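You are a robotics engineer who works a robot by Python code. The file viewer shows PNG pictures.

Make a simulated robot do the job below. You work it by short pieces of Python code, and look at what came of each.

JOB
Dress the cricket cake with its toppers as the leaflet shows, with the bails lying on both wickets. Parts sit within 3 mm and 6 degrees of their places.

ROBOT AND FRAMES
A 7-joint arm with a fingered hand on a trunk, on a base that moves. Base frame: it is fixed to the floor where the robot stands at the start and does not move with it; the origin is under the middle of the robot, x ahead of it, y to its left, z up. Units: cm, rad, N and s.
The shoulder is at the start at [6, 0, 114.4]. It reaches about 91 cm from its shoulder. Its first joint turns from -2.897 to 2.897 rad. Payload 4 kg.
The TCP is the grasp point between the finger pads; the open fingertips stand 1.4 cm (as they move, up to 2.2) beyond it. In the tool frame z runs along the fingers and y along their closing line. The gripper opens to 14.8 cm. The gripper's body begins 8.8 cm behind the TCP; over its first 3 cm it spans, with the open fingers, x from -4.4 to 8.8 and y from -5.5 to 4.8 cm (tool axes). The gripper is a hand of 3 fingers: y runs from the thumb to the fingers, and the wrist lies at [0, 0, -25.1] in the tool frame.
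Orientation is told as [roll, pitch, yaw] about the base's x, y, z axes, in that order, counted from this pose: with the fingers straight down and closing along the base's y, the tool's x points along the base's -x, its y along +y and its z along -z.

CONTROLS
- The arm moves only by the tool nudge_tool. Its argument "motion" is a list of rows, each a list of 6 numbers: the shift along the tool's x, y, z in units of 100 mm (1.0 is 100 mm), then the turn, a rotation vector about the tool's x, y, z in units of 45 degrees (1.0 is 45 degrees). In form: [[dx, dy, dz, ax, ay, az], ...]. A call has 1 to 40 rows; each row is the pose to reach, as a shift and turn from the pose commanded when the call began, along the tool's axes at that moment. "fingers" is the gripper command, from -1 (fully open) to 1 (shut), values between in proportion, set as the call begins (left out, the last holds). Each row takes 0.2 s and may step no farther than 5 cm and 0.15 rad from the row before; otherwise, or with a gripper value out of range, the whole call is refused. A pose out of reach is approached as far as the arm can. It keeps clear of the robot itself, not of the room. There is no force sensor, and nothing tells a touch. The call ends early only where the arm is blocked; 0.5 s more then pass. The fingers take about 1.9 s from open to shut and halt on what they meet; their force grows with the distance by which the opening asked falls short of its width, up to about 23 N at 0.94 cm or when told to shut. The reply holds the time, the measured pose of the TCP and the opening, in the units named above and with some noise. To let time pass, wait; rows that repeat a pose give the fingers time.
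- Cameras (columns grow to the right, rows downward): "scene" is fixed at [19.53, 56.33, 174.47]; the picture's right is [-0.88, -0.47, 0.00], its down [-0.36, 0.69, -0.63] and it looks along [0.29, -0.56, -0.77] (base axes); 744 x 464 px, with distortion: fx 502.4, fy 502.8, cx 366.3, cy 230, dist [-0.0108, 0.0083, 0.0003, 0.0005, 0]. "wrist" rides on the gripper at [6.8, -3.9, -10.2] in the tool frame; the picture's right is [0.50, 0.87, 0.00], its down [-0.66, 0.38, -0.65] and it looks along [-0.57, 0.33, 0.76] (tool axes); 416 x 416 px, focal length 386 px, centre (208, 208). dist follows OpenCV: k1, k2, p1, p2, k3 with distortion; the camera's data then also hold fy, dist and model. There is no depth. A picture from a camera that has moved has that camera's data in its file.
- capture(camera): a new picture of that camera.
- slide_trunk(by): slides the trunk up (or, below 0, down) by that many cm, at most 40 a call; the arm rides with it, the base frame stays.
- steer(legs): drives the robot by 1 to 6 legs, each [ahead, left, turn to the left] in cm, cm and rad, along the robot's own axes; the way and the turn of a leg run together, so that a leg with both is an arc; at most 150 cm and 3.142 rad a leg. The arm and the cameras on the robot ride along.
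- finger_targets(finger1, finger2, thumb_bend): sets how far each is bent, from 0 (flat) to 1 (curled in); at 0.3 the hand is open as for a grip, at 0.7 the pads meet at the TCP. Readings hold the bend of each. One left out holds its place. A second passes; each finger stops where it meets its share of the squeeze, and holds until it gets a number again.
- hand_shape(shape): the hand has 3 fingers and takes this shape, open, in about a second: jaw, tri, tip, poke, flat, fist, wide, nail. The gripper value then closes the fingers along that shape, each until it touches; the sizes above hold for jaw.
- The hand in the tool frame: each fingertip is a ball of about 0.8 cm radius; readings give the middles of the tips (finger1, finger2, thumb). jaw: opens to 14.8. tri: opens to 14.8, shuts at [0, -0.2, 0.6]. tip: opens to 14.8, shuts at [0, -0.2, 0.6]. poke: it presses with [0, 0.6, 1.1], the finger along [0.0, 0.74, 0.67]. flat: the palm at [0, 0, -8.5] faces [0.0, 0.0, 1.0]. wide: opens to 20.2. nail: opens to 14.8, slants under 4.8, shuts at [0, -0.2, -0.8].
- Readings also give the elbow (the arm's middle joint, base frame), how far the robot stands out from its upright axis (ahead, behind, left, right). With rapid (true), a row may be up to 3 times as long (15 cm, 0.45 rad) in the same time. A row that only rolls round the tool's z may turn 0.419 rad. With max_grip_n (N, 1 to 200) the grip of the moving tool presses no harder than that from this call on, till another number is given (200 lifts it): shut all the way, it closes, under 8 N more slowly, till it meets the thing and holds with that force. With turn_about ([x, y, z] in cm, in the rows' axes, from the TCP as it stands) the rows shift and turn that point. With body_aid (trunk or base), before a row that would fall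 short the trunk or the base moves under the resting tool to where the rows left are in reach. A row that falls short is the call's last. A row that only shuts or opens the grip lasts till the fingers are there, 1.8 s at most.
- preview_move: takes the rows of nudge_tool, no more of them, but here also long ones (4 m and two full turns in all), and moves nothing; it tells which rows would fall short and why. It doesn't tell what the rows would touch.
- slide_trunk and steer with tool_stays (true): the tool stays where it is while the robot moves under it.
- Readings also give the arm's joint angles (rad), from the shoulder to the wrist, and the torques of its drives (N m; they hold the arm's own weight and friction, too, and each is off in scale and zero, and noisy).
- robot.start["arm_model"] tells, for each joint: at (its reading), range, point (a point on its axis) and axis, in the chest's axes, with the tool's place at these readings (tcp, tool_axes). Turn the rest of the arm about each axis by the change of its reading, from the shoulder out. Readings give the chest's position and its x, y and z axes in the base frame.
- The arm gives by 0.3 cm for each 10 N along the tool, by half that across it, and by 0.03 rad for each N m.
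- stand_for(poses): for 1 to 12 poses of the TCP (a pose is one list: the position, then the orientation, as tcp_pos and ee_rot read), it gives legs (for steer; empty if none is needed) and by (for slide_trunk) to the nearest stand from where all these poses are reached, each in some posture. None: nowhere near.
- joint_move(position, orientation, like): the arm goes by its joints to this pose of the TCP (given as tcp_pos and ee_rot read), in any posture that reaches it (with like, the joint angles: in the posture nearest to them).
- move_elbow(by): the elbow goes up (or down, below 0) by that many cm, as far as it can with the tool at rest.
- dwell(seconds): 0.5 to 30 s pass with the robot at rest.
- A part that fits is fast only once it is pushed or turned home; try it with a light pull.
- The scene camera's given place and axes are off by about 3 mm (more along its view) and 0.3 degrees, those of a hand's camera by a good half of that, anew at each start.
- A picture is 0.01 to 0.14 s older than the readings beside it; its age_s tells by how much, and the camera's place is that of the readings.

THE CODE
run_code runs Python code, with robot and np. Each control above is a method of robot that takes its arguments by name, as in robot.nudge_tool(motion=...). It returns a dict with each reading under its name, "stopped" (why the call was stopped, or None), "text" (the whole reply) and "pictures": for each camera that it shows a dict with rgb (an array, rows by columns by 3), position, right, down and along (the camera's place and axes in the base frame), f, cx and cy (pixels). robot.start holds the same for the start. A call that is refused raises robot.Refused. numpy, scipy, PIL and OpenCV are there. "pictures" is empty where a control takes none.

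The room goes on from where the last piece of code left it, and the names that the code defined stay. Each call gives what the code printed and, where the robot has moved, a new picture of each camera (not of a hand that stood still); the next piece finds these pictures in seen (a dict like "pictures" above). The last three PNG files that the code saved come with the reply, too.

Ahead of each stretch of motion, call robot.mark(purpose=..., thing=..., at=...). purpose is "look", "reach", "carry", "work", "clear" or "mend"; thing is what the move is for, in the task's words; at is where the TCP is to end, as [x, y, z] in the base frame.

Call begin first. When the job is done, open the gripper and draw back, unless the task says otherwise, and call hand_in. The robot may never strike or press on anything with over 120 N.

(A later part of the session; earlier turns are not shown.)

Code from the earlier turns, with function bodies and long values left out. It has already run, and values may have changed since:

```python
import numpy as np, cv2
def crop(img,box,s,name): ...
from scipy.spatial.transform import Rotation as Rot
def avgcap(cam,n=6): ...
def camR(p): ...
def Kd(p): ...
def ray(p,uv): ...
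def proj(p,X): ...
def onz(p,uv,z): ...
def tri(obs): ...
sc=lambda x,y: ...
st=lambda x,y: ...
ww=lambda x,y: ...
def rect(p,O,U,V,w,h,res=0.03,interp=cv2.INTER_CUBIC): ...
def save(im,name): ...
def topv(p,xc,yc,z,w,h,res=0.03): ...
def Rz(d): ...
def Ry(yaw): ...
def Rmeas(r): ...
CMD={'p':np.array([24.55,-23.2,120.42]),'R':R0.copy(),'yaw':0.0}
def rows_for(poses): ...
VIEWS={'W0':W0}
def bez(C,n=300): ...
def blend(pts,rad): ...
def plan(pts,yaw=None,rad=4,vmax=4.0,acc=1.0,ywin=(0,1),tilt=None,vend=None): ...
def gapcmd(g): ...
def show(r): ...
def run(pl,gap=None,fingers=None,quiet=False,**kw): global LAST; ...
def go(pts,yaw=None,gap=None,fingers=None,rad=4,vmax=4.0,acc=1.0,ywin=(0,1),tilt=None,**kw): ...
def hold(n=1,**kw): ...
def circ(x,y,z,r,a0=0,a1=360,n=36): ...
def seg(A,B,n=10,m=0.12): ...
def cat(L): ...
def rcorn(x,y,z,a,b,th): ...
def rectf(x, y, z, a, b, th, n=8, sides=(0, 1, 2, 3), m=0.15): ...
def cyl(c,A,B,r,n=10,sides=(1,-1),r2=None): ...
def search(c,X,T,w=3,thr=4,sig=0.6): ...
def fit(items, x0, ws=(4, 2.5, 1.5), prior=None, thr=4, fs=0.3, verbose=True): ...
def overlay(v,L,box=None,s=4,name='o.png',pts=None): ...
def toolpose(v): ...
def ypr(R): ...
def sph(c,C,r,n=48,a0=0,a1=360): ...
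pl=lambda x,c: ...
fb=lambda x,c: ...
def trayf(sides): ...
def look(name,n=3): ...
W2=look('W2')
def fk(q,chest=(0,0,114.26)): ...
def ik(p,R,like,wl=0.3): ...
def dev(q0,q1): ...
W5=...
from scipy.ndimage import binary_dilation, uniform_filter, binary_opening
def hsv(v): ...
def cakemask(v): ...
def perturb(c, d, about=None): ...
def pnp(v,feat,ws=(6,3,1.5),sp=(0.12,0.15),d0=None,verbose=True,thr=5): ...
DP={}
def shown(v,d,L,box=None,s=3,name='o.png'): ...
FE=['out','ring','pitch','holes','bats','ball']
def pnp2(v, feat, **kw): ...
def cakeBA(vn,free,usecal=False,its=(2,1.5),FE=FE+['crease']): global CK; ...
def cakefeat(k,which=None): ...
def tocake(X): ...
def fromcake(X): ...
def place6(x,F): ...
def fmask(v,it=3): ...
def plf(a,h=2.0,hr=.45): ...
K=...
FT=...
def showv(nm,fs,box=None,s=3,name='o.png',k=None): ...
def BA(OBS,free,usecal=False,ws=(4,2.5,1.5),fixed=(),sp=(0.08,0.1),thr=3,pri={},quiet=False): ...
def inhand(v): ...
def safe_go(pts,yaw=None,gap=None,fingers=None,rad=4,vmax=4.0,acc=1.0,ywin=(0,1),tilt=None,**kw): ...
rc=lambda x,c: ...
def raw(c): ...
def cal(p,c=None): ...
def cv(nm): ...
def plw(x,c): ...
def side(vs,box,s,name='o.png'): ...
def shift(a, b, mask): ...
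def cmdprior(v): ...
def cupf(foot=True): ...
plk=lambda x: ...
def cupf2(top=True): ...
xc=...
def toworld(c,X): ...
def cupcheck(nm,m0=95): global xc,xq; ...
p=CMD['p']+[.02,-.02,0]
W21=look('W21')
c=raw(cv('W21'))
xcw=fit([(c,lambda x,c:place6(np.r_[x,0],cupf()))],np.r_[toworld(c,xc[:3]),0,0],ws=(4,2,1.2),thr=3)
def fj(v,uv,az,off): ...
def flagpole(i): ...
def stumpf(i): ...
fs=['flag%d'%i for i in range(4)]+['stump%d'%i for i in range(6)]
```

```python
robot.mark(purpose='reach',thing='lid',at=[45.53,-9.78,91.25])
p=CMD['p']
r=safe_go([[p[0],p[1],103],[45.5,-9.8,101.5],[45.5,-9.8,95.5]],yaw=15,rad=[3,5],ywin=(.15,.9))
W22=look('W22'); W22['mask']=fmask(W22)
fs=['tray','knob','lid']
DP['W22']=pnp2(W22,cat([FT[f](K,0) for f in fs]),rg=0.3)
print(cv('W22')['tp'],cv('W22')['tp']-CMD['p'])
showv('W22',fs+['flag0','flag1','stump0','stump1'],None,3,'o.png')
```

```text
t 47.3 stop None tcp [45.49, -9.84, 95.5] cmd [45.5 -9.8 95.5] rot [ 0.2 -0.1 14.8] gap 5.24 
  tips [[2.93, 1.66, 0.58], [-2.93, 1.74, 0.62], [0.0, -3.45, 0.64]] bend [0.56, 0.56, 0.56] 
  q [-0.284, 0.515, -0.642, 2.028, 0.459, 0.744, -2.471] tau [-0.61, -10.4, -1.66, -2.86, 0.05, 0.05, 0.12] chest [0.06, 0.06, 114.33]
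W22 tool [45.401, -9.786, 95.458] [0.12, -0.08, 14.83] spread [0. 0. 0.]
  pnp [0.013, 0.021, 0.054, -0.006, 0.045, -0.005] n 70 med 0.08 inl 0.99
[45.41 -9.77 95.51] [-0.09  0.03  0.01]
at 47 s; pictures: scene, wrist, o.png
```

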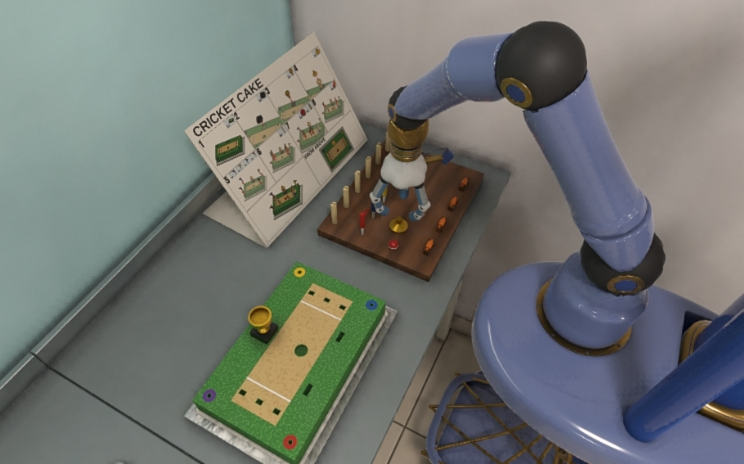

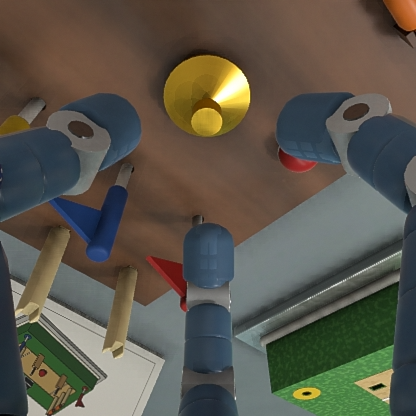

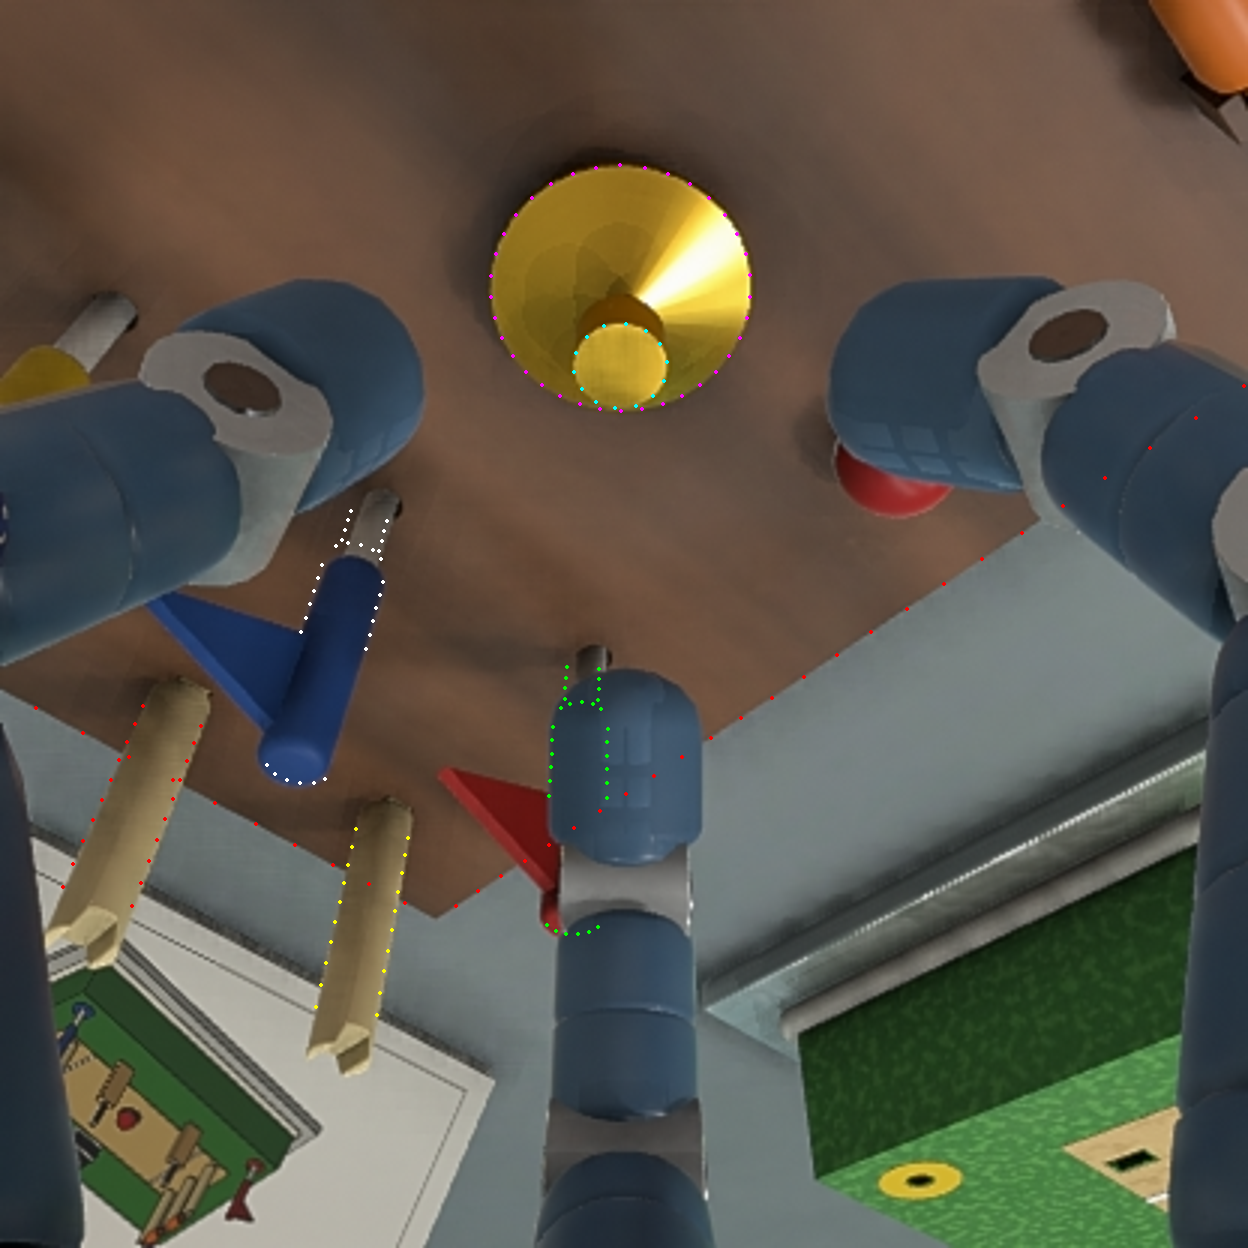

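```python
r=safe_go([CMD['p']+[.1,.02,-2],[45.6,-9.78,91.15]],gap=2.6,acc=0.6,rad=1)
W23=look('W23')
r=hold(1,fingers=1.0,max_grip_n=10)
W24=look('W24')
def lidf(): return cat([circ(0,0,0,.654,n=20),circ(0,0,-2.22,2.004,n=60)])
for v in (W23,W24):
    h=inhand(v); h['mask']=fmask(h,2)
    xl=fit([(h,lambda x,c:place6(np.r_[x,0],lidf()))],[0,0,0,0,0],ws=(4,2,1.5))
overlay(h,[place6(np.r_[xl,0],lidf())],(110,60,310,260),6,'o.png'); side([W23,W24],(80,60,340,280),3,'o2.png')
```

```text
t 49.0 stop None tcp [45.65, -9.91, 90.98] cmd [45.6  -9.78 91.15] rot [ 0.2 -0.1 14.8] gap 2.72 
  tips [[1.75, 1.01, 0.67], [-1.62, 0.99, 0.57], [0.0, -2.06, 0.54]] bend [0.63, 0.64, 0.62] 
  q [-0.213, 0.606, -0.555, 2.039, 0.531, 0.642, -2.529] tau [0.34, -11.28, -1.92, -2.64, 0.05, 0.01, -0.02] chest [0.06, 0.09, 114.33]
W23 tool [45.41, -9.664, 91.119] [0.17, -0.06, 14.98] spread [0. 0. 0.]
t 50.5 stop None tcp [45.65, -9.91, 90.96] cmd [45.6  -9.78 91.15] rot [ 0.2 -0.1 14.8] gap 1.13 
  tips [[0.98, 0.56, 0.5], [-1.0, 0.54, 0.54], [-0.01, -1.24, 0.45]] bend [0.69, 0.69, 0.66] 
  q [-0.213, 0.606, -0.555, 2.039, 0.532, 0.641, -2.529] tau [-0.11, -11.56, -2.31, -2.7, -0.04, 0.04, 0.07] chest [0.06, 0.09, 114.33]
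W24 tool [45.413, -9.663, 91.101] [0.17, -0.08, 14.98] spread [0. 0. 0.]
  fit [-0.047, -0.004, -0.065, -0.098, -0.118] n 50 med|r| 0.06 inl 0.96
  fit [0.022, -0.089, 0.047, 0.127, 0.36] n 45 med|r| 0.1 inl 0.87
at 51 s; pictures: scene, wrist, o.png, o2.png
```

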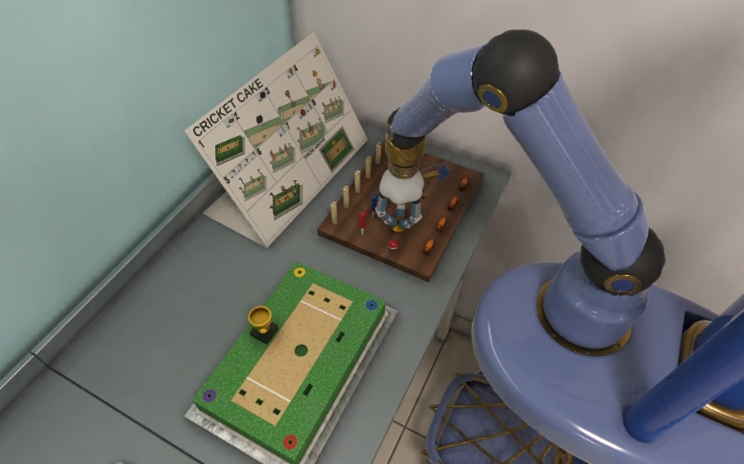

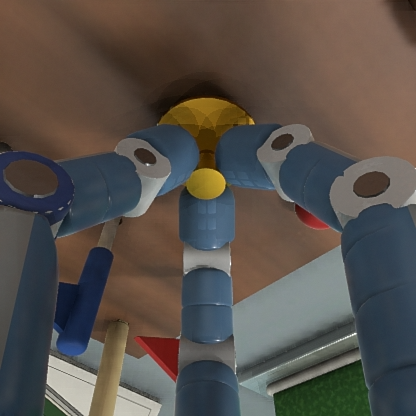

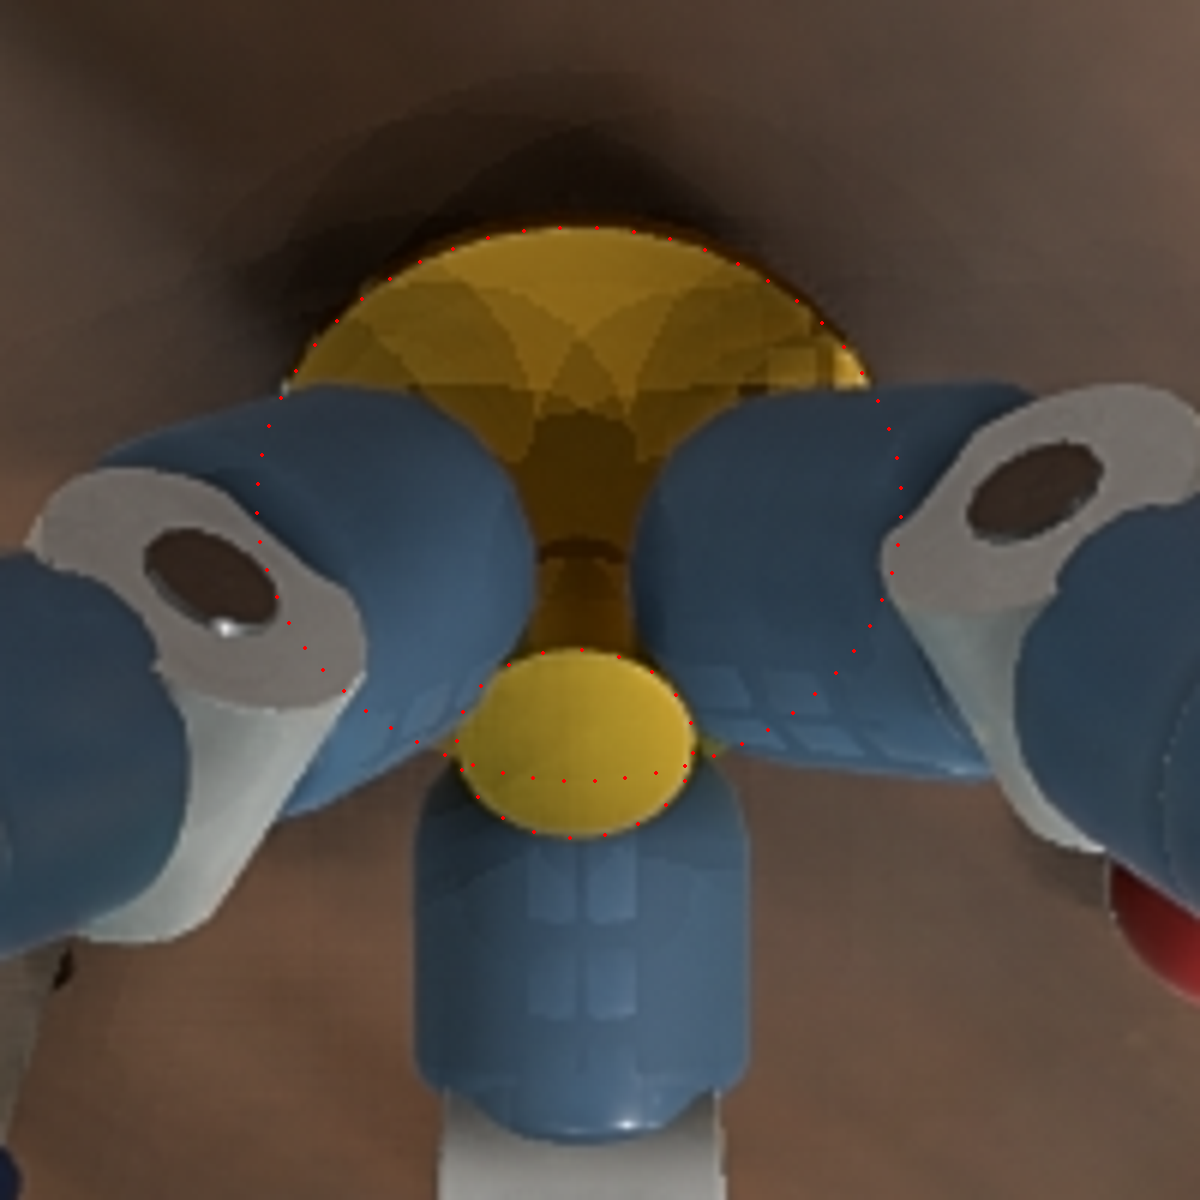

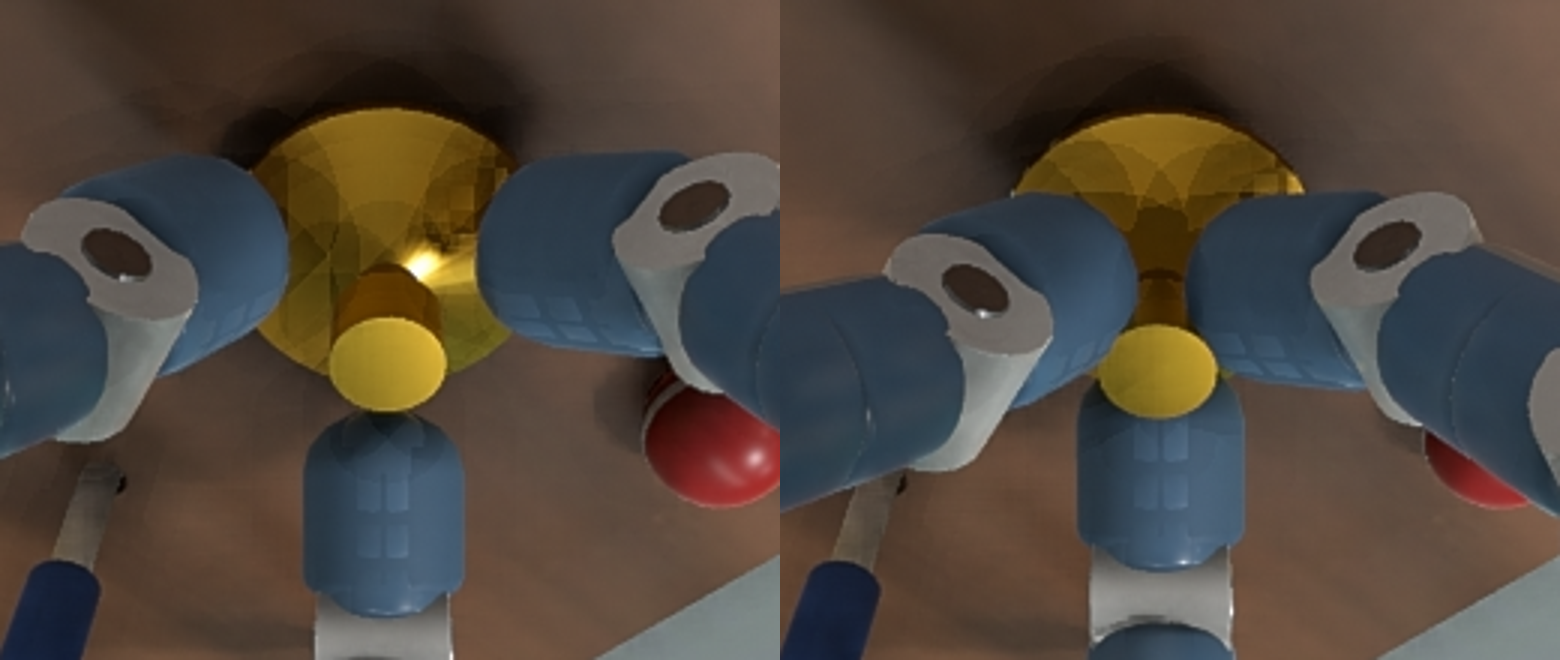

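```python
robot.mark(purpose='carry',thing='lid',at=[55.19,26.76,100.3])
p=CMD['p']
r=safe_go([[p[0],p[1],104],[55.19,26.76,104.3],[55.19,26.76,101.7]],yaw=15,rad=[6,2.4])
W25=look('W25'); W25['mask']=cakemask(W25); DP['W25']=pnp2(W25,cakefeat(K,FE),rg=0.25)
h=inhand(W25); h['mask']=fmask(h,2)
xl=fit([(h,lambda x,c:place6(np.r_[x,0],lidf()))],xl,ws=(1.5,1.2))
c=raw(cv('W25')); print(c['tp'],c['tp']-CMD['p'])
overlay(c,[place6(np.r_[xcw,0],cupf()),cakefeat(K)],(100,0,320,220),6,'o.png')
```

```text
t 54.4 stop None tcp [55.31, 26.79, 101.62] cmd [ 55.19  26.76 101.7 ] rot [ 0.1 -0.1 14.8] gap 1.18 
  tips [[0.98, 0.56, 0.5], [-1.0, 0.54, 0.54], [-0.01, -1.24, 0.45]] bend [0.69, 0.69, 0.66] 
  q [-0.817, 0.791, -0.555, 1.276, 0.419, 1.185, -1.588] tau [-0.12, -15.57, -2.8, -3.98, -0.05, 0.02, -0.02] chest [0.06, 0.09, 114.3]
W25 tool [55.281, 26.798, 101.735] [0.15, -0.04, 14.84] spread [0. 0. 0.]
  pnp [-0.04, 0.103, -0.071, -0.084, 0.027, 0.047] n 59 med 0.07 inl 0.95
  fit [0.053, -0.083, 0.032, 0.748, 0.263] n 46 med|r| 0.16 inl 0.85
[ 55.24  26.9  101.66] [ 0.05  0.14 -0.04]
at 54 s; pictures: scene, wrist, o.png
```

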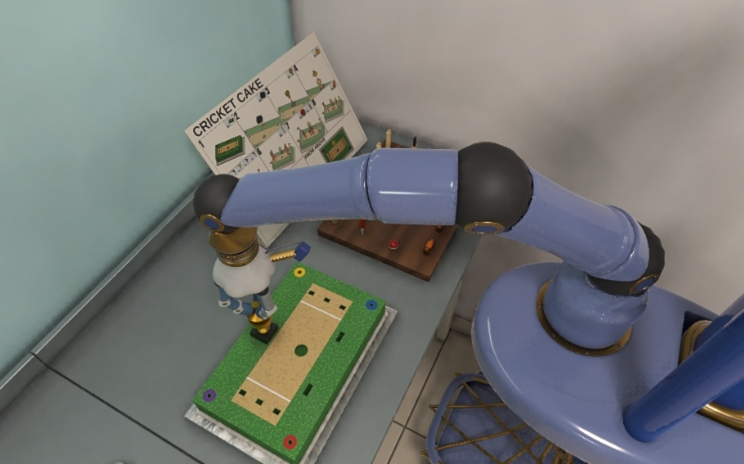

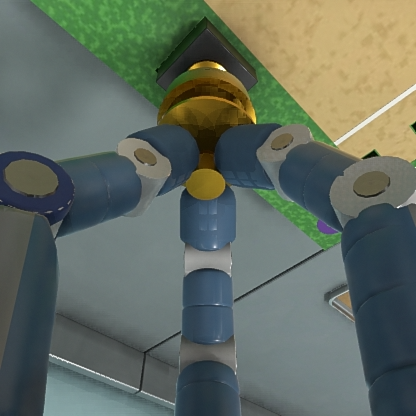

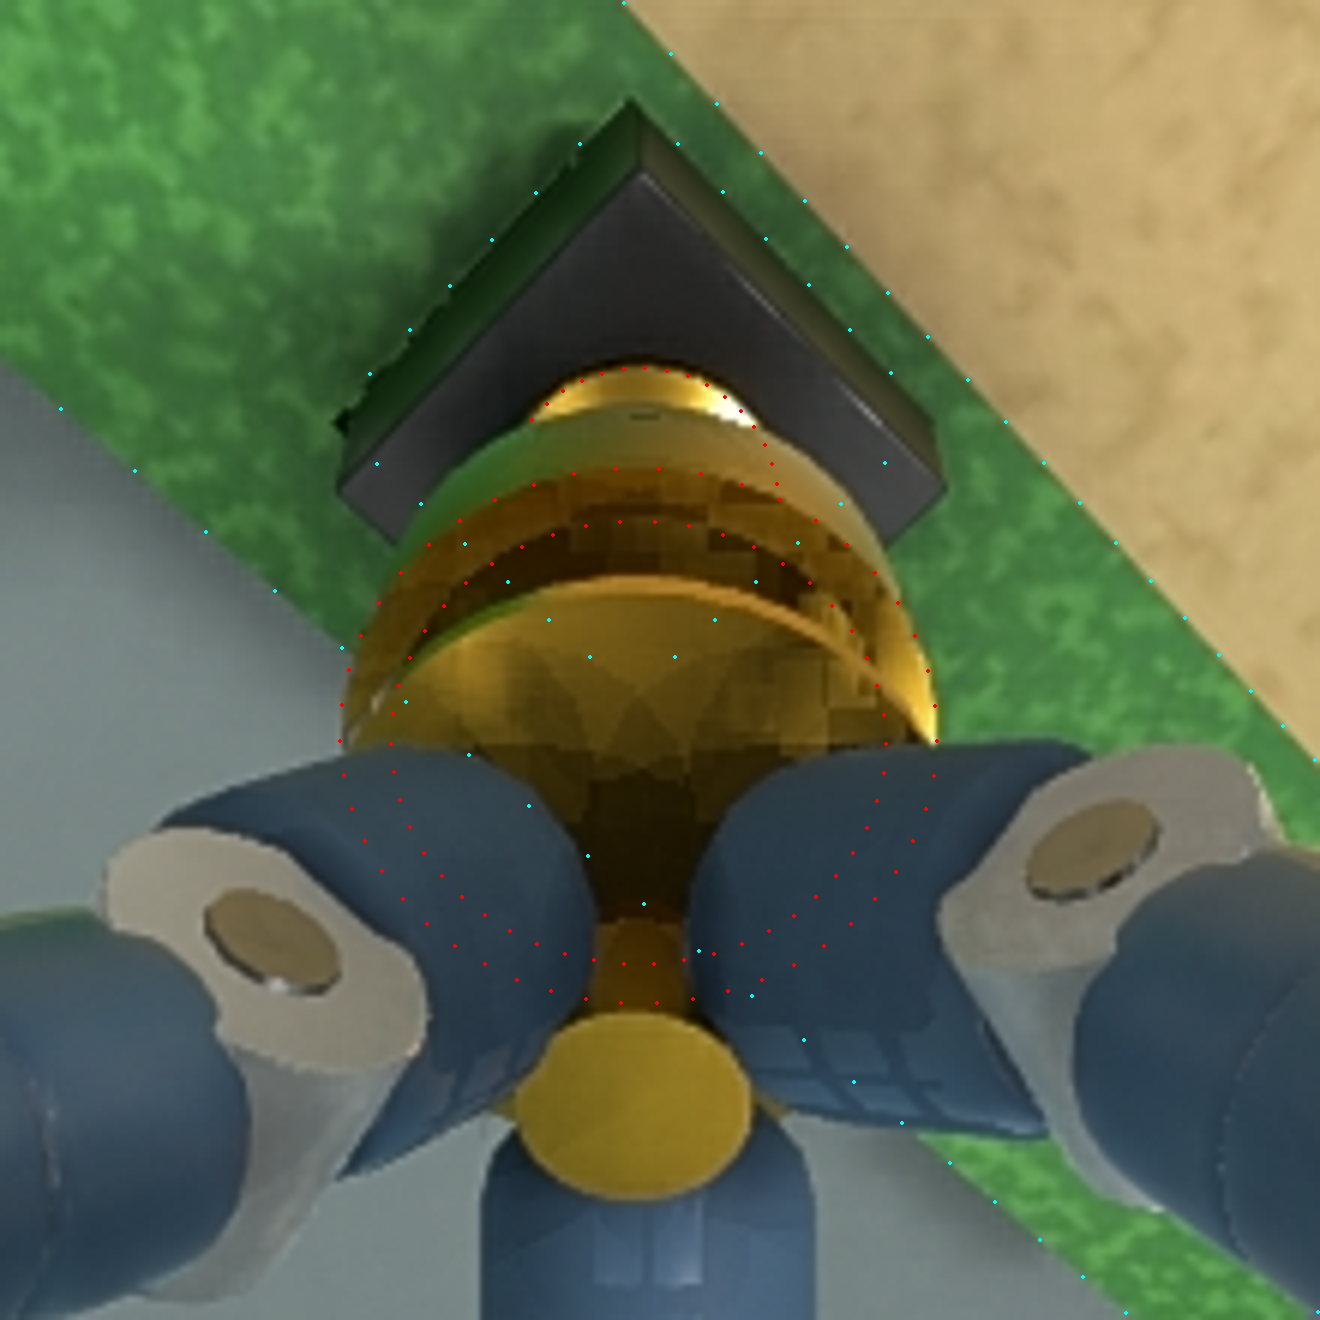

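```python
m=np.zeros((416,416),bool); m[122:]=True; c['mask']=m
xo=fit([(c,lambda x,c:cat([circ(x[0],x[1],xcw[2],2.003,135,315,40),circ(x[0],x[1],xcw[2],1.661,180,270,16)]))],xcw[:2],ws=(1.5,1.2),thr=3)
def pt6(x,p): return place6(np.r_[x,0][:6],(np.array([p],float),np.zeros((1,3))))[0][0]
sp_=toworld(c,pt6(xl,[0,0,-2.9])); print('spigot',sp_,'cup',xo,xcw[2]); e=xo-sp_[:2]; print(e)
if np.linalg.norm(e)<0.2:
    p=CMD['p']+np.r_[0.8*e,0]
    r=safe_go([p+[0,0,-.4],[p[0],p[1],100.2]],acc=0.15,vmax=0.4,rad=.2)
    W26=look('W26'); W26['mask']=cakemask(W26); DP['W26']=pnp2(W26,cakefeat(K,FE),rg=0.25)
    h=inhand(W26); h['mask']=fmask(h,2)
    xl2=fit([(h,lambda x,c:place6(np.r_[x,0],lidf()))],xl,ws=(1.5,1.2))
    c=raw(cv('W26')); print(c['tp'],c['tp']-CMD['p'],'lid top',toworld(c,xl2[:3]))
    overlay(c,[place6(np.r_[xcw,0],cupf()),cakefeat(K)],(100,0,320,220),6,'o.png')
```

```text
fit [55.227, 26.78] n 54 med|r| 0.21 inl 0.91
spigot [55.29 26.87 98.8 ] cup [55.23 26.78] 97.93614160394905
[-0.06 -0.09]
t 55.9 stop None tcp [55.2, 26.82, 100.18] cmd [ 55.14  26.69 100.2 ] rot [ 0.2 -0.1 14.9] gap 1.18 
  tips [[0.98, 0.56, 0.5], [-1.0, 0.54, 0.54], [-0.01, -1.24, 0.45]] bend [0.69, 0.69, 0.66] 
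  q [-0.815, 0.803, -0.543, 1.3, 0.422, 1.148, -1.593] tau [0.04, -14.93, -2.72, -4.2, -0.06, 0.17, 0.1] chest [0.07, 0.1, 114.3]
W26 tool [55.108, 26.895, 100.233] [0.27, -0.04, 14.81] spread [0. 0. 0.]
  pnp [0.003, -0.029, -0.003, -0.111, -0.016, 0.125] n 60 med 0.05 inl 0.97
  fit [0.061, -0.077, 0.023, 0.149, 0.216] n 41 med|r| 0.14 inl 0.88
[ 55.11  26.87 100.23] [-0.03  0.18  0.03] lid top [ 55.19  26.81 100.25]
at 56 s; pictures: scene, wrist, o.png
```

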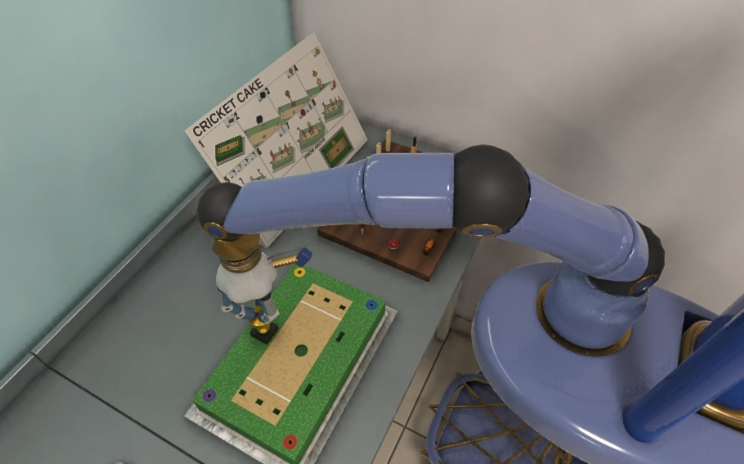

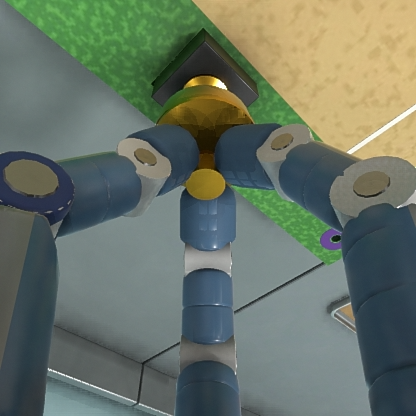

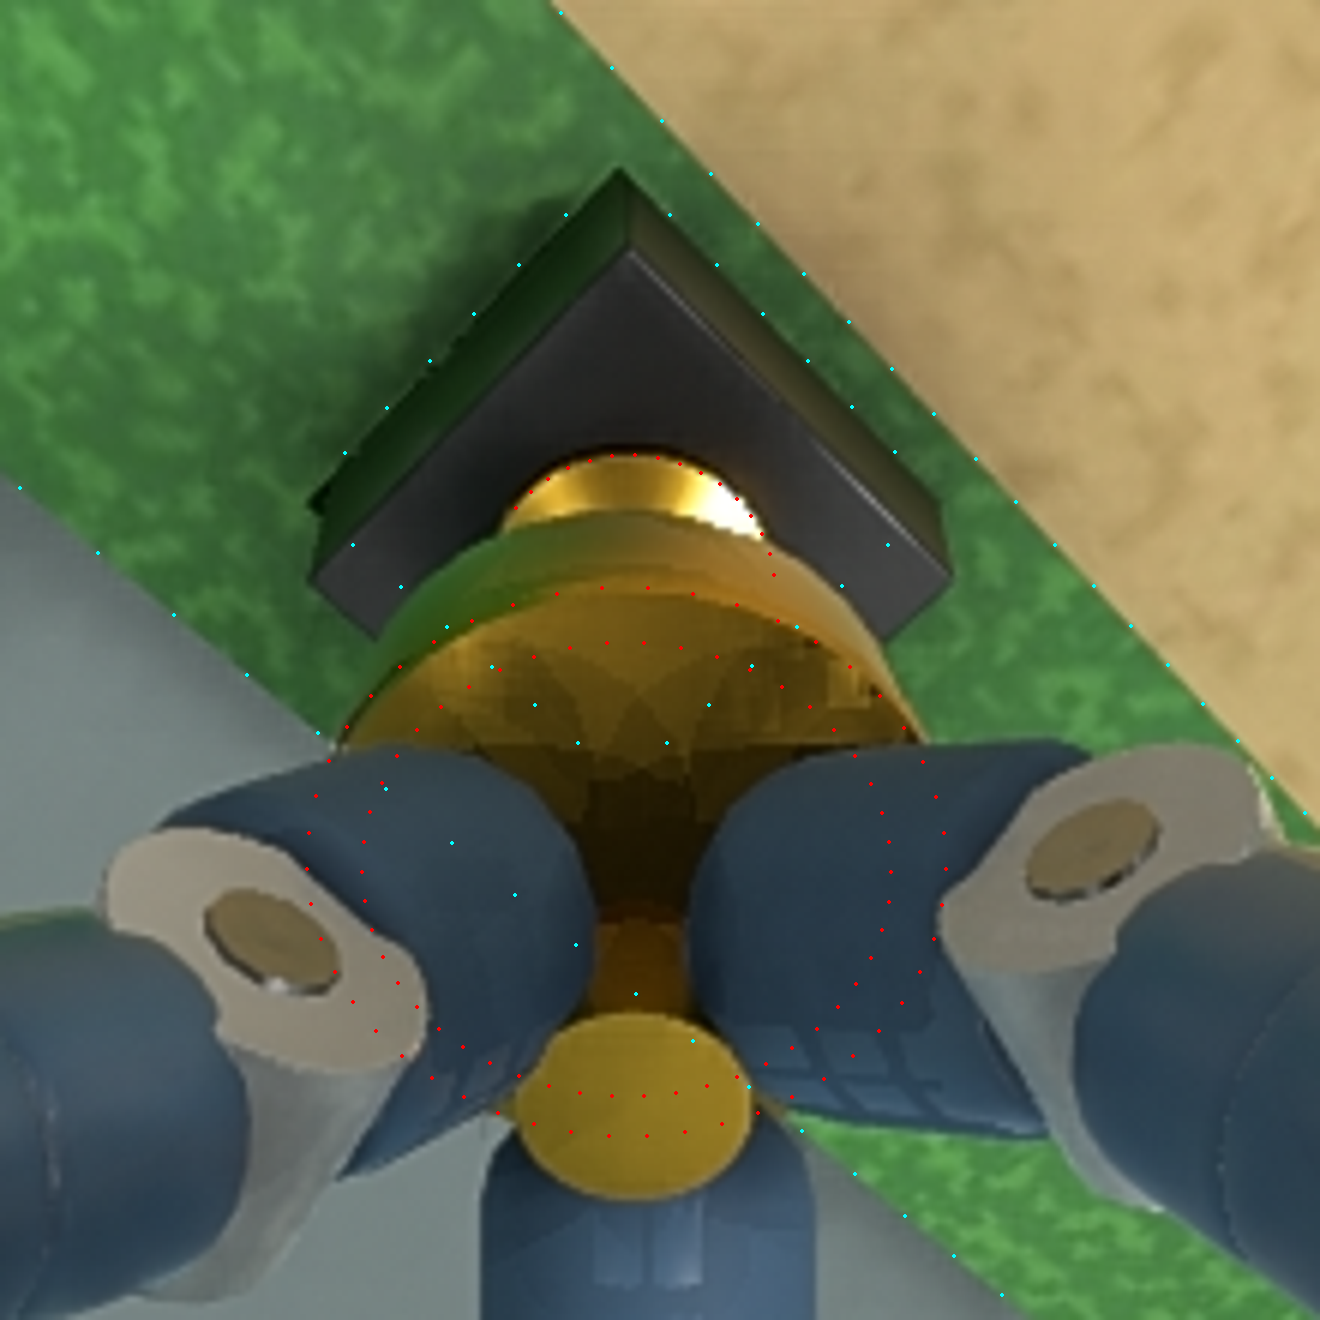

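```python
r=safe_go([CMD['p']+[0.02,-0.02,-.17]],acc=0.15,vmax=0.3)
W27=look('W27')
robot.mark(purpose='clear',thing='lid',at=CMD['p'].tolist())
r=hold(1,gap=2.6)
W28=look('W28'); W28['mask']=cakemask(W28); DP['W28']=pnp2(W28,cakefeat(K,FE),rg=0.25)
c=raw(cv('W28')); c['mask']=fmask(c,2)
xlw=fit([(c,lambda x,c:place6(np.r_[x,0],lidf()))],np.r_[toworld(c,xl2[:3]),0,0],ws=(3,1.5,1.2))
print('tool',c['tp'],'lid top',tocake(xlw[:3]),xlw[3:])
overlay(c,[place6(np.r_[xlw,0],lidf()),place6(np.r_[xcw,0],cupf())],(120,20,300,220),6,'o.png'); side([W26,W27,W28],(140,60,280,210),4,'o2.png')
```

```text
t 56.7 stop None tcp [55.33, 26.66, 100.09] cmd [ 55.16  26.67 100.03] rot [ 0.2 -0.2 14.8] gap 1.19 
  tips [[0.98, 0.56, 0.5], [-1.0, 0.54, 0.54], [-0.01, -1.24, 0.45]] bend [0.69, 0.69, 0.66] 
  q [-0.813, 0.803, -0.543, 1.3, 0.422, 1.147, -1.595] tau [0.05, -13.33, -2.14, -3.21, -0.09, -0.01, 0.09] chest [0.04, 0.09, 114.31]
W27 tool [55.103, 26.687, 100.221] [0.14, -0.1, 14.83] spread [0. 0. 0.]
t 58.2 stop None tcp [55.14, 26.75, 99.91] cmd [ 55.16  26.67 100.03] rot [ 0.1 -0.1 14.8] gap 2.52 
  tips [[1.75, 1.03, 0.64], [-1.77, 1.03, 0.5], [0.0, -2.14, 0.57]] bend [0.63, 0.63, 0.63] 
  q [-0.813, 0.805, -0.543, 1.302, 0.422, 1.145, -1.595] tau [0.24, -15.09, -2.62, -3.96, -0.03, 0.1, 0.03] chest [0.06, 0.1, 114.3]
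W28 tool [55.221, 26.666, 100.179] [0.09, -0.02, 14.94] spread [0. 0. 0.]
  pnp [-0.058, 0.1, -0.116, 0.127, 0.007, 0.035] n 69 med 0.09 inl 0.97
  fit [55.202, 26.766, 100.153, -0.869, -0.327] n 37 med|r| 0.62 inl 0.49
tool [ 55.16  26.77 100.06] lid top [6.52 0.07 8.08] [-0.87 -0.33]
at 58 s; pictures: scene, wrist, o.png, o2.png
```

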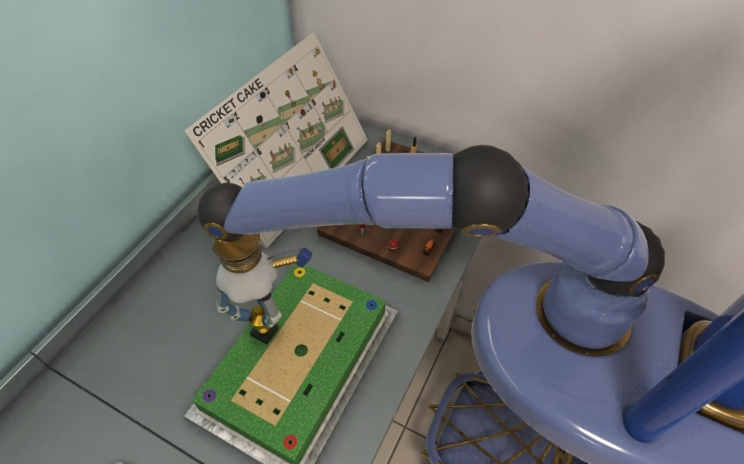

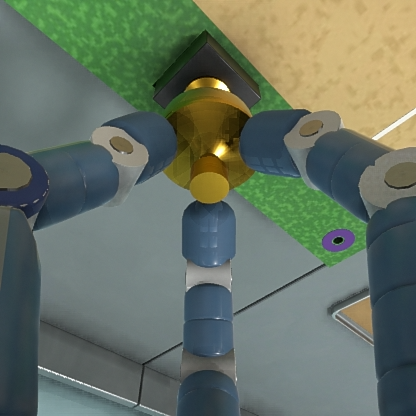

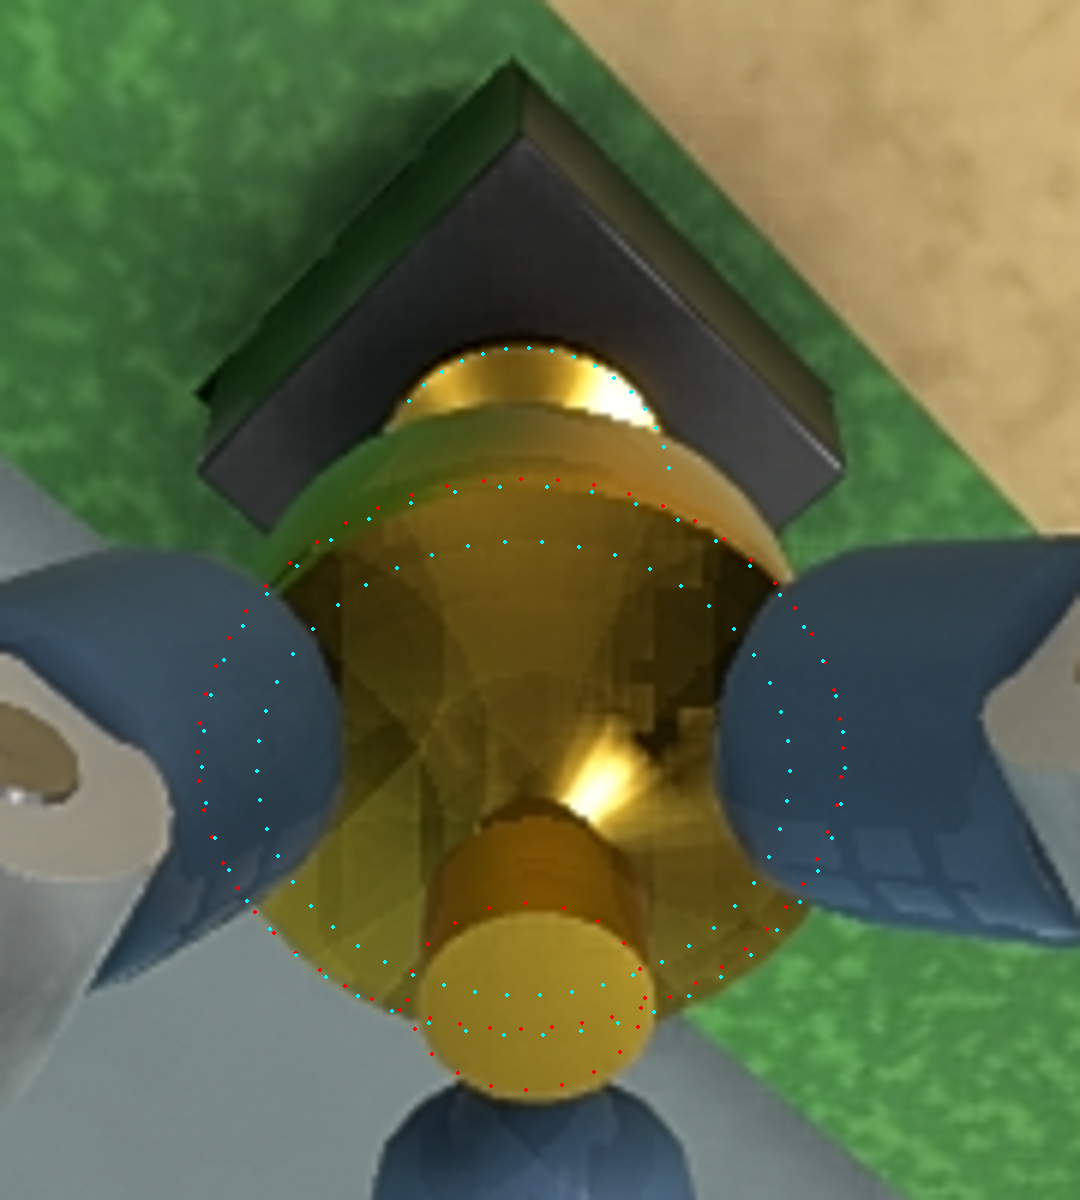

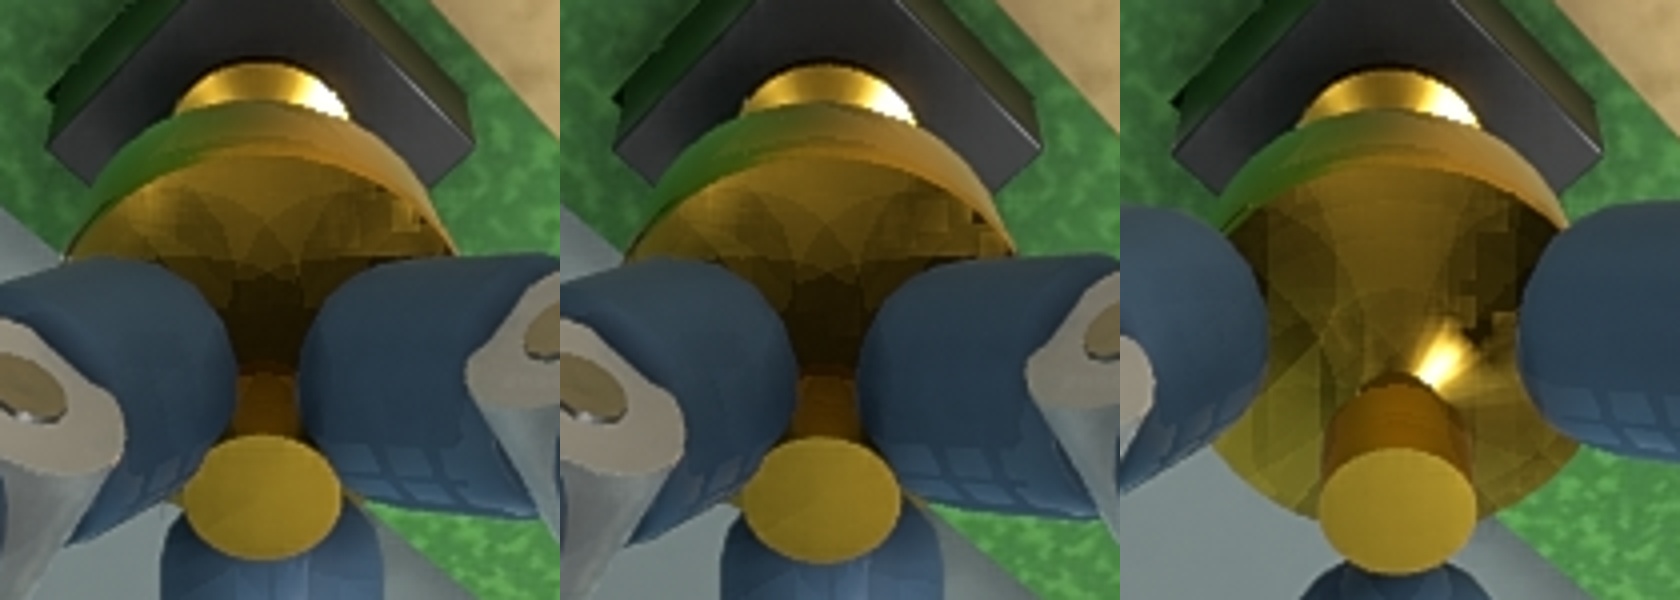

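```python
xlw=fit([(c,lambda x,c:place6(np.r_[x,0],lidf()))],np.r_[55.2,26.85,100.28,0,0],ws=(3,1.5,1.2)); print(tocake(xlw[:3]))
for nm in('W23',):
    v=VIEWS[nm]; v['mask']=fmask(v); DP[nm]=pnp2(v,cat([FT[f](K,0) for f in ['tray','knob','lid']]),rg=0.3)
def fmask2(v,it=3):
    H,S_,V=hsv(v); return binary_dilation(binary_opening((H>190)&(H<214)&(S_>0.3)&(S_<0.66),iterations=2),iterations=it)
def cvm(nm):
    c=cv(nm); c['mask']=fmask2(c) if nm[0]=='W' else None; return c
FD=dict(r=.52,pr=.33,sh=4.2,ch=0.1)
def axisR(ax,ay): return Rot.from_euler('xy',[ax,ay],degrees=True).as_matrix()
def flagF(top,R,c,D=FD,pin=(4.4,5.9),topc=True,tip=None,lo=2.5):
    d=R[:,2]; P=lambda s: np.array(top)-d*s
    cl=R.T@(c['position']-top); az=np.degrees(np.arctan2(cl[1],cl[0]))
    loc=lambda F:(F[0]@R.T+top,F[1]@R.T)
    L=[cyl(c,P(D['sh']-.15),P(lo),D['r'],8),loc(circ(0,0,-D['sh'],D['r'],az-65,az+65,8)),cyl(c,P(max(pin[0],D['sh']+.3)),P(pin[1]),D['pr'],8)]
    if topc: L.append(loc(circ(0,0,-0.03,D['r']-.04,az+115,az+245,8)))
    if tip is not None: L.append(loc(circ(0,0,-tip[0],tip[1],az-60,az+60,6)))
    return cat(L)
FL={}
vis={0:['W0','W1','W14','W15'],1:['W0','W1','W14','W15','W22','W23'],2:['W0','W1'],3:['W0','W14','W15']}
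for i in (1,3,0,2):
    its=[(cvm(n),lambda x,c: flagF(x[:3],axisR(x[3],x[4]),c,dict(r=x[5],pr=x[6],sh=x[7]),pin=(4.6,6.1))) for n in vis[i]]
    FL[i]=fit(its,[51.8,K['fy%d'%i]-.05,94.65,2,0,.52,.33,4.25],ws=(3,2,1.5),prior=lambda x:(x[5:]-[.5,.3,4.2])/.3*.3)
for n,nm in (('W14','a.png'),('W22','b.png')):
    c=cv(n); overlay(c,[flagF(x[:3],axisR(x[3],x[4]),c,dict(r=x[5],pr=x[6],sh=x[7]),pin=(4.6,6.1)) for x in FL.values()],(0,140,416,400),3.5,nm)
```

```text
fit [55.162, 26.806, 100.247, 0.126, -0.085] n 50 med|r| 0.09 inl 0.98
[6.49 0.11 8.17]
  pnp [0.166, -0.067, 0.061, -0.062, 0.041, -0.067] n 46 med 0.08 inl 0.98
  fit [51.897, -9.988, 94.69, 1.806, 1.125, 0.498, 0.303, 4.267] n 288 med|r| 0.17 inl 0.93
  fit [51.861, -20.81, 94.718, 2.11, -1.051, 0.49, 0.311, 4.412] n 144 med|r| 0.22 inl 0.85
  fit [51.839, -4.677, 94.729, 2.681, 0.699, 0.491, 0.307, 4.279] n 182 med|r| 0.12 inl 0.87
  fit [51.903, -15.314, 94.665, 1.145, 1.297, 0.502, 0.315, 4.245] n 98 med|r| 0.12 inl 0.97
at 58 s; pictures: a.png, b.png
```

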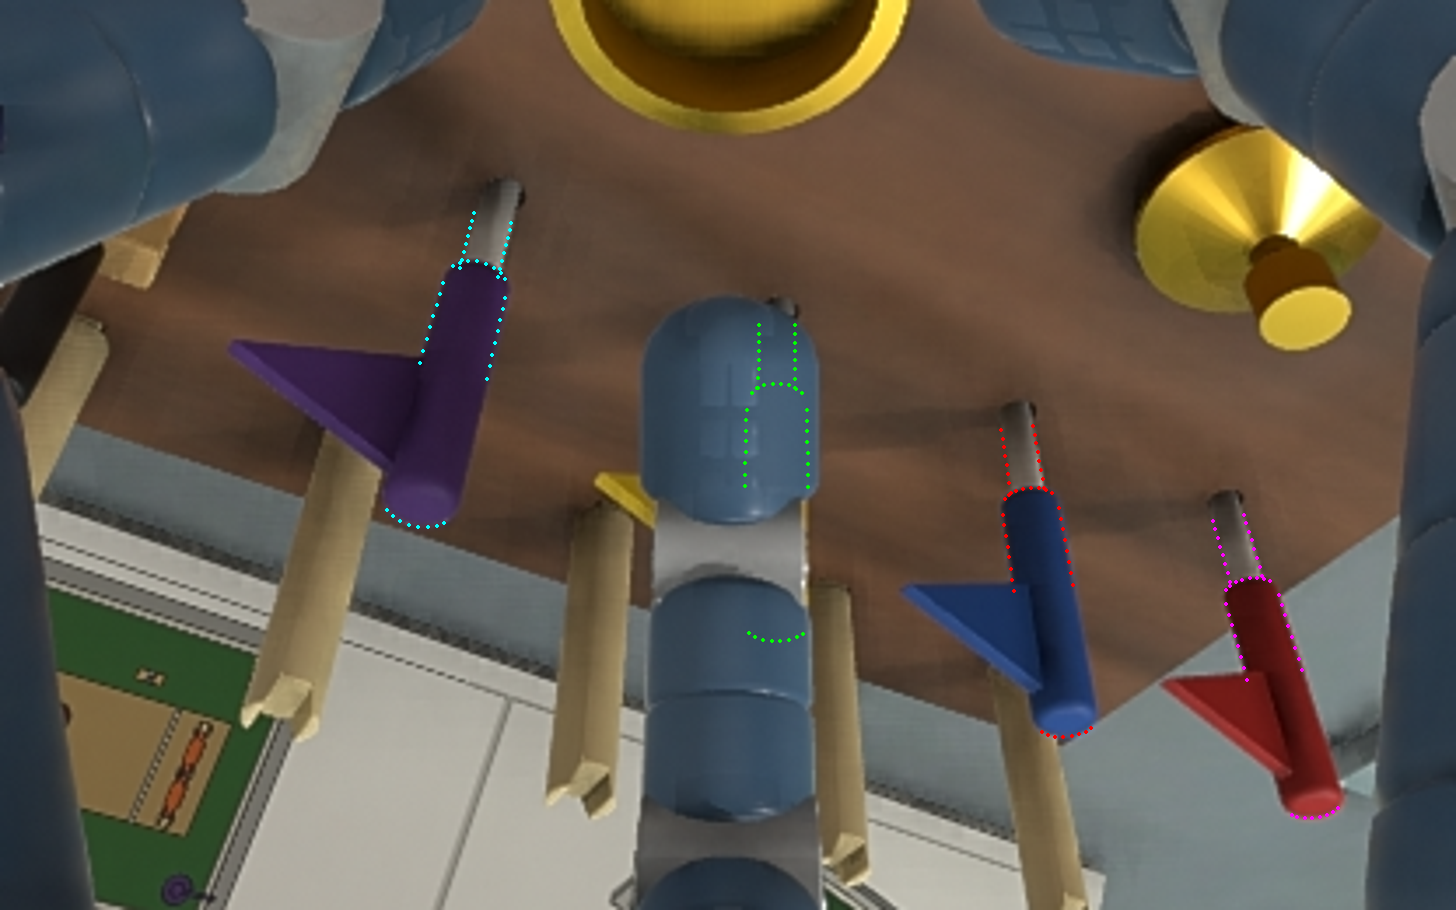

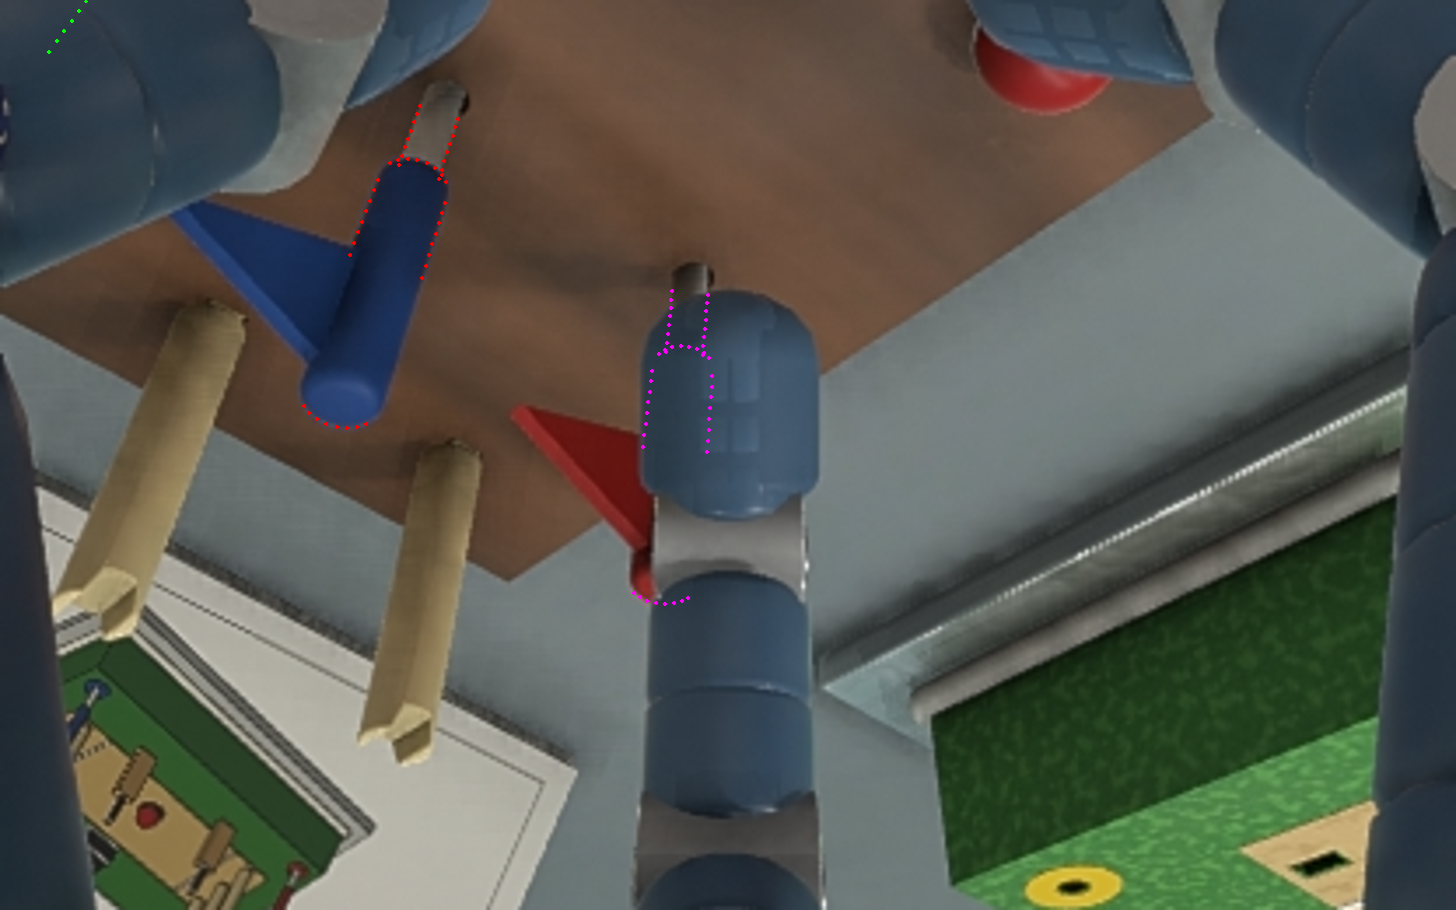

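```python
FD.update(r=.5,pr=.305,sh=4.27)
def cvc(nm):
    v=VIEWS[nm]; q=perturb(cal(v),cmdprior(v)); q['done']=True; q['mask']=fmask2(q); return q
def flag_tray(nm,i,name='o.png'):
    c=cvc(nm); x0=FL[i]
    x=fit([(c,lambda x,c: flagF(np.r_[x[:2],x0[2]],axisR(x[2],x[3]),c,pin=(4.6,6.1)))],np.r_[x0[:2],x0[3:5]],ws=(6,3,1.5),prior=lambda x:(x[2:]-x0[3:5])*.3)
    overlay(c,[flagF(np.r_[x[:2],x0[2]],axisR(x[2],x[3]),c,pin=(4.6,6.1))],(100,0,320,220),5,name); return x
robot.mark(purpose='reach',thing='red flag',at=[51.84,-4.66,94.35])
p=CMD['p']
r=safe_go([[p[0],p[1],104.5],[51.84,-4.72,103],[51.84,-4.72,97.3]],yaw=-180,rad=[2.2,4.5],ywin=(.07,.93))
look('F0a'); x=flag_tray('F0a',0)
```

```text
Traceback (most recent call last):
  File "code48", line 11, in <module>
    r=safe_go([[p[0],p[1],104.5],[51.84,-4.72,103],[51.84,-4.72,97.3]],yaw=-180,rad=[2.2,4.5],ywin=(.07,.93))
  File "code24", line 14, in safe_go
    if not tx.startswith('every row'): raise RuntimeError(tx)
                                       ^^^^^^^^^^^^^^^^^^^^^^
RuntimeError: would fall short: row 27, 28, 29, 30, 31 (row 27: joint 6, 7 at its end (1 is at the shoulder); short by 0.2 cm and 0.977 rad; another posture of the arm reaches the last pose; with body_aid the robot looks for a place from which the rows are in reach)
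fingertips at the last pose, as now bent (base frame): [[53.6, -5.7, 96.7], [50.0, -5.7, 96.7], [51.8, -2.6, 96.7]]
at 58 s; pictures: scene, wrist
```

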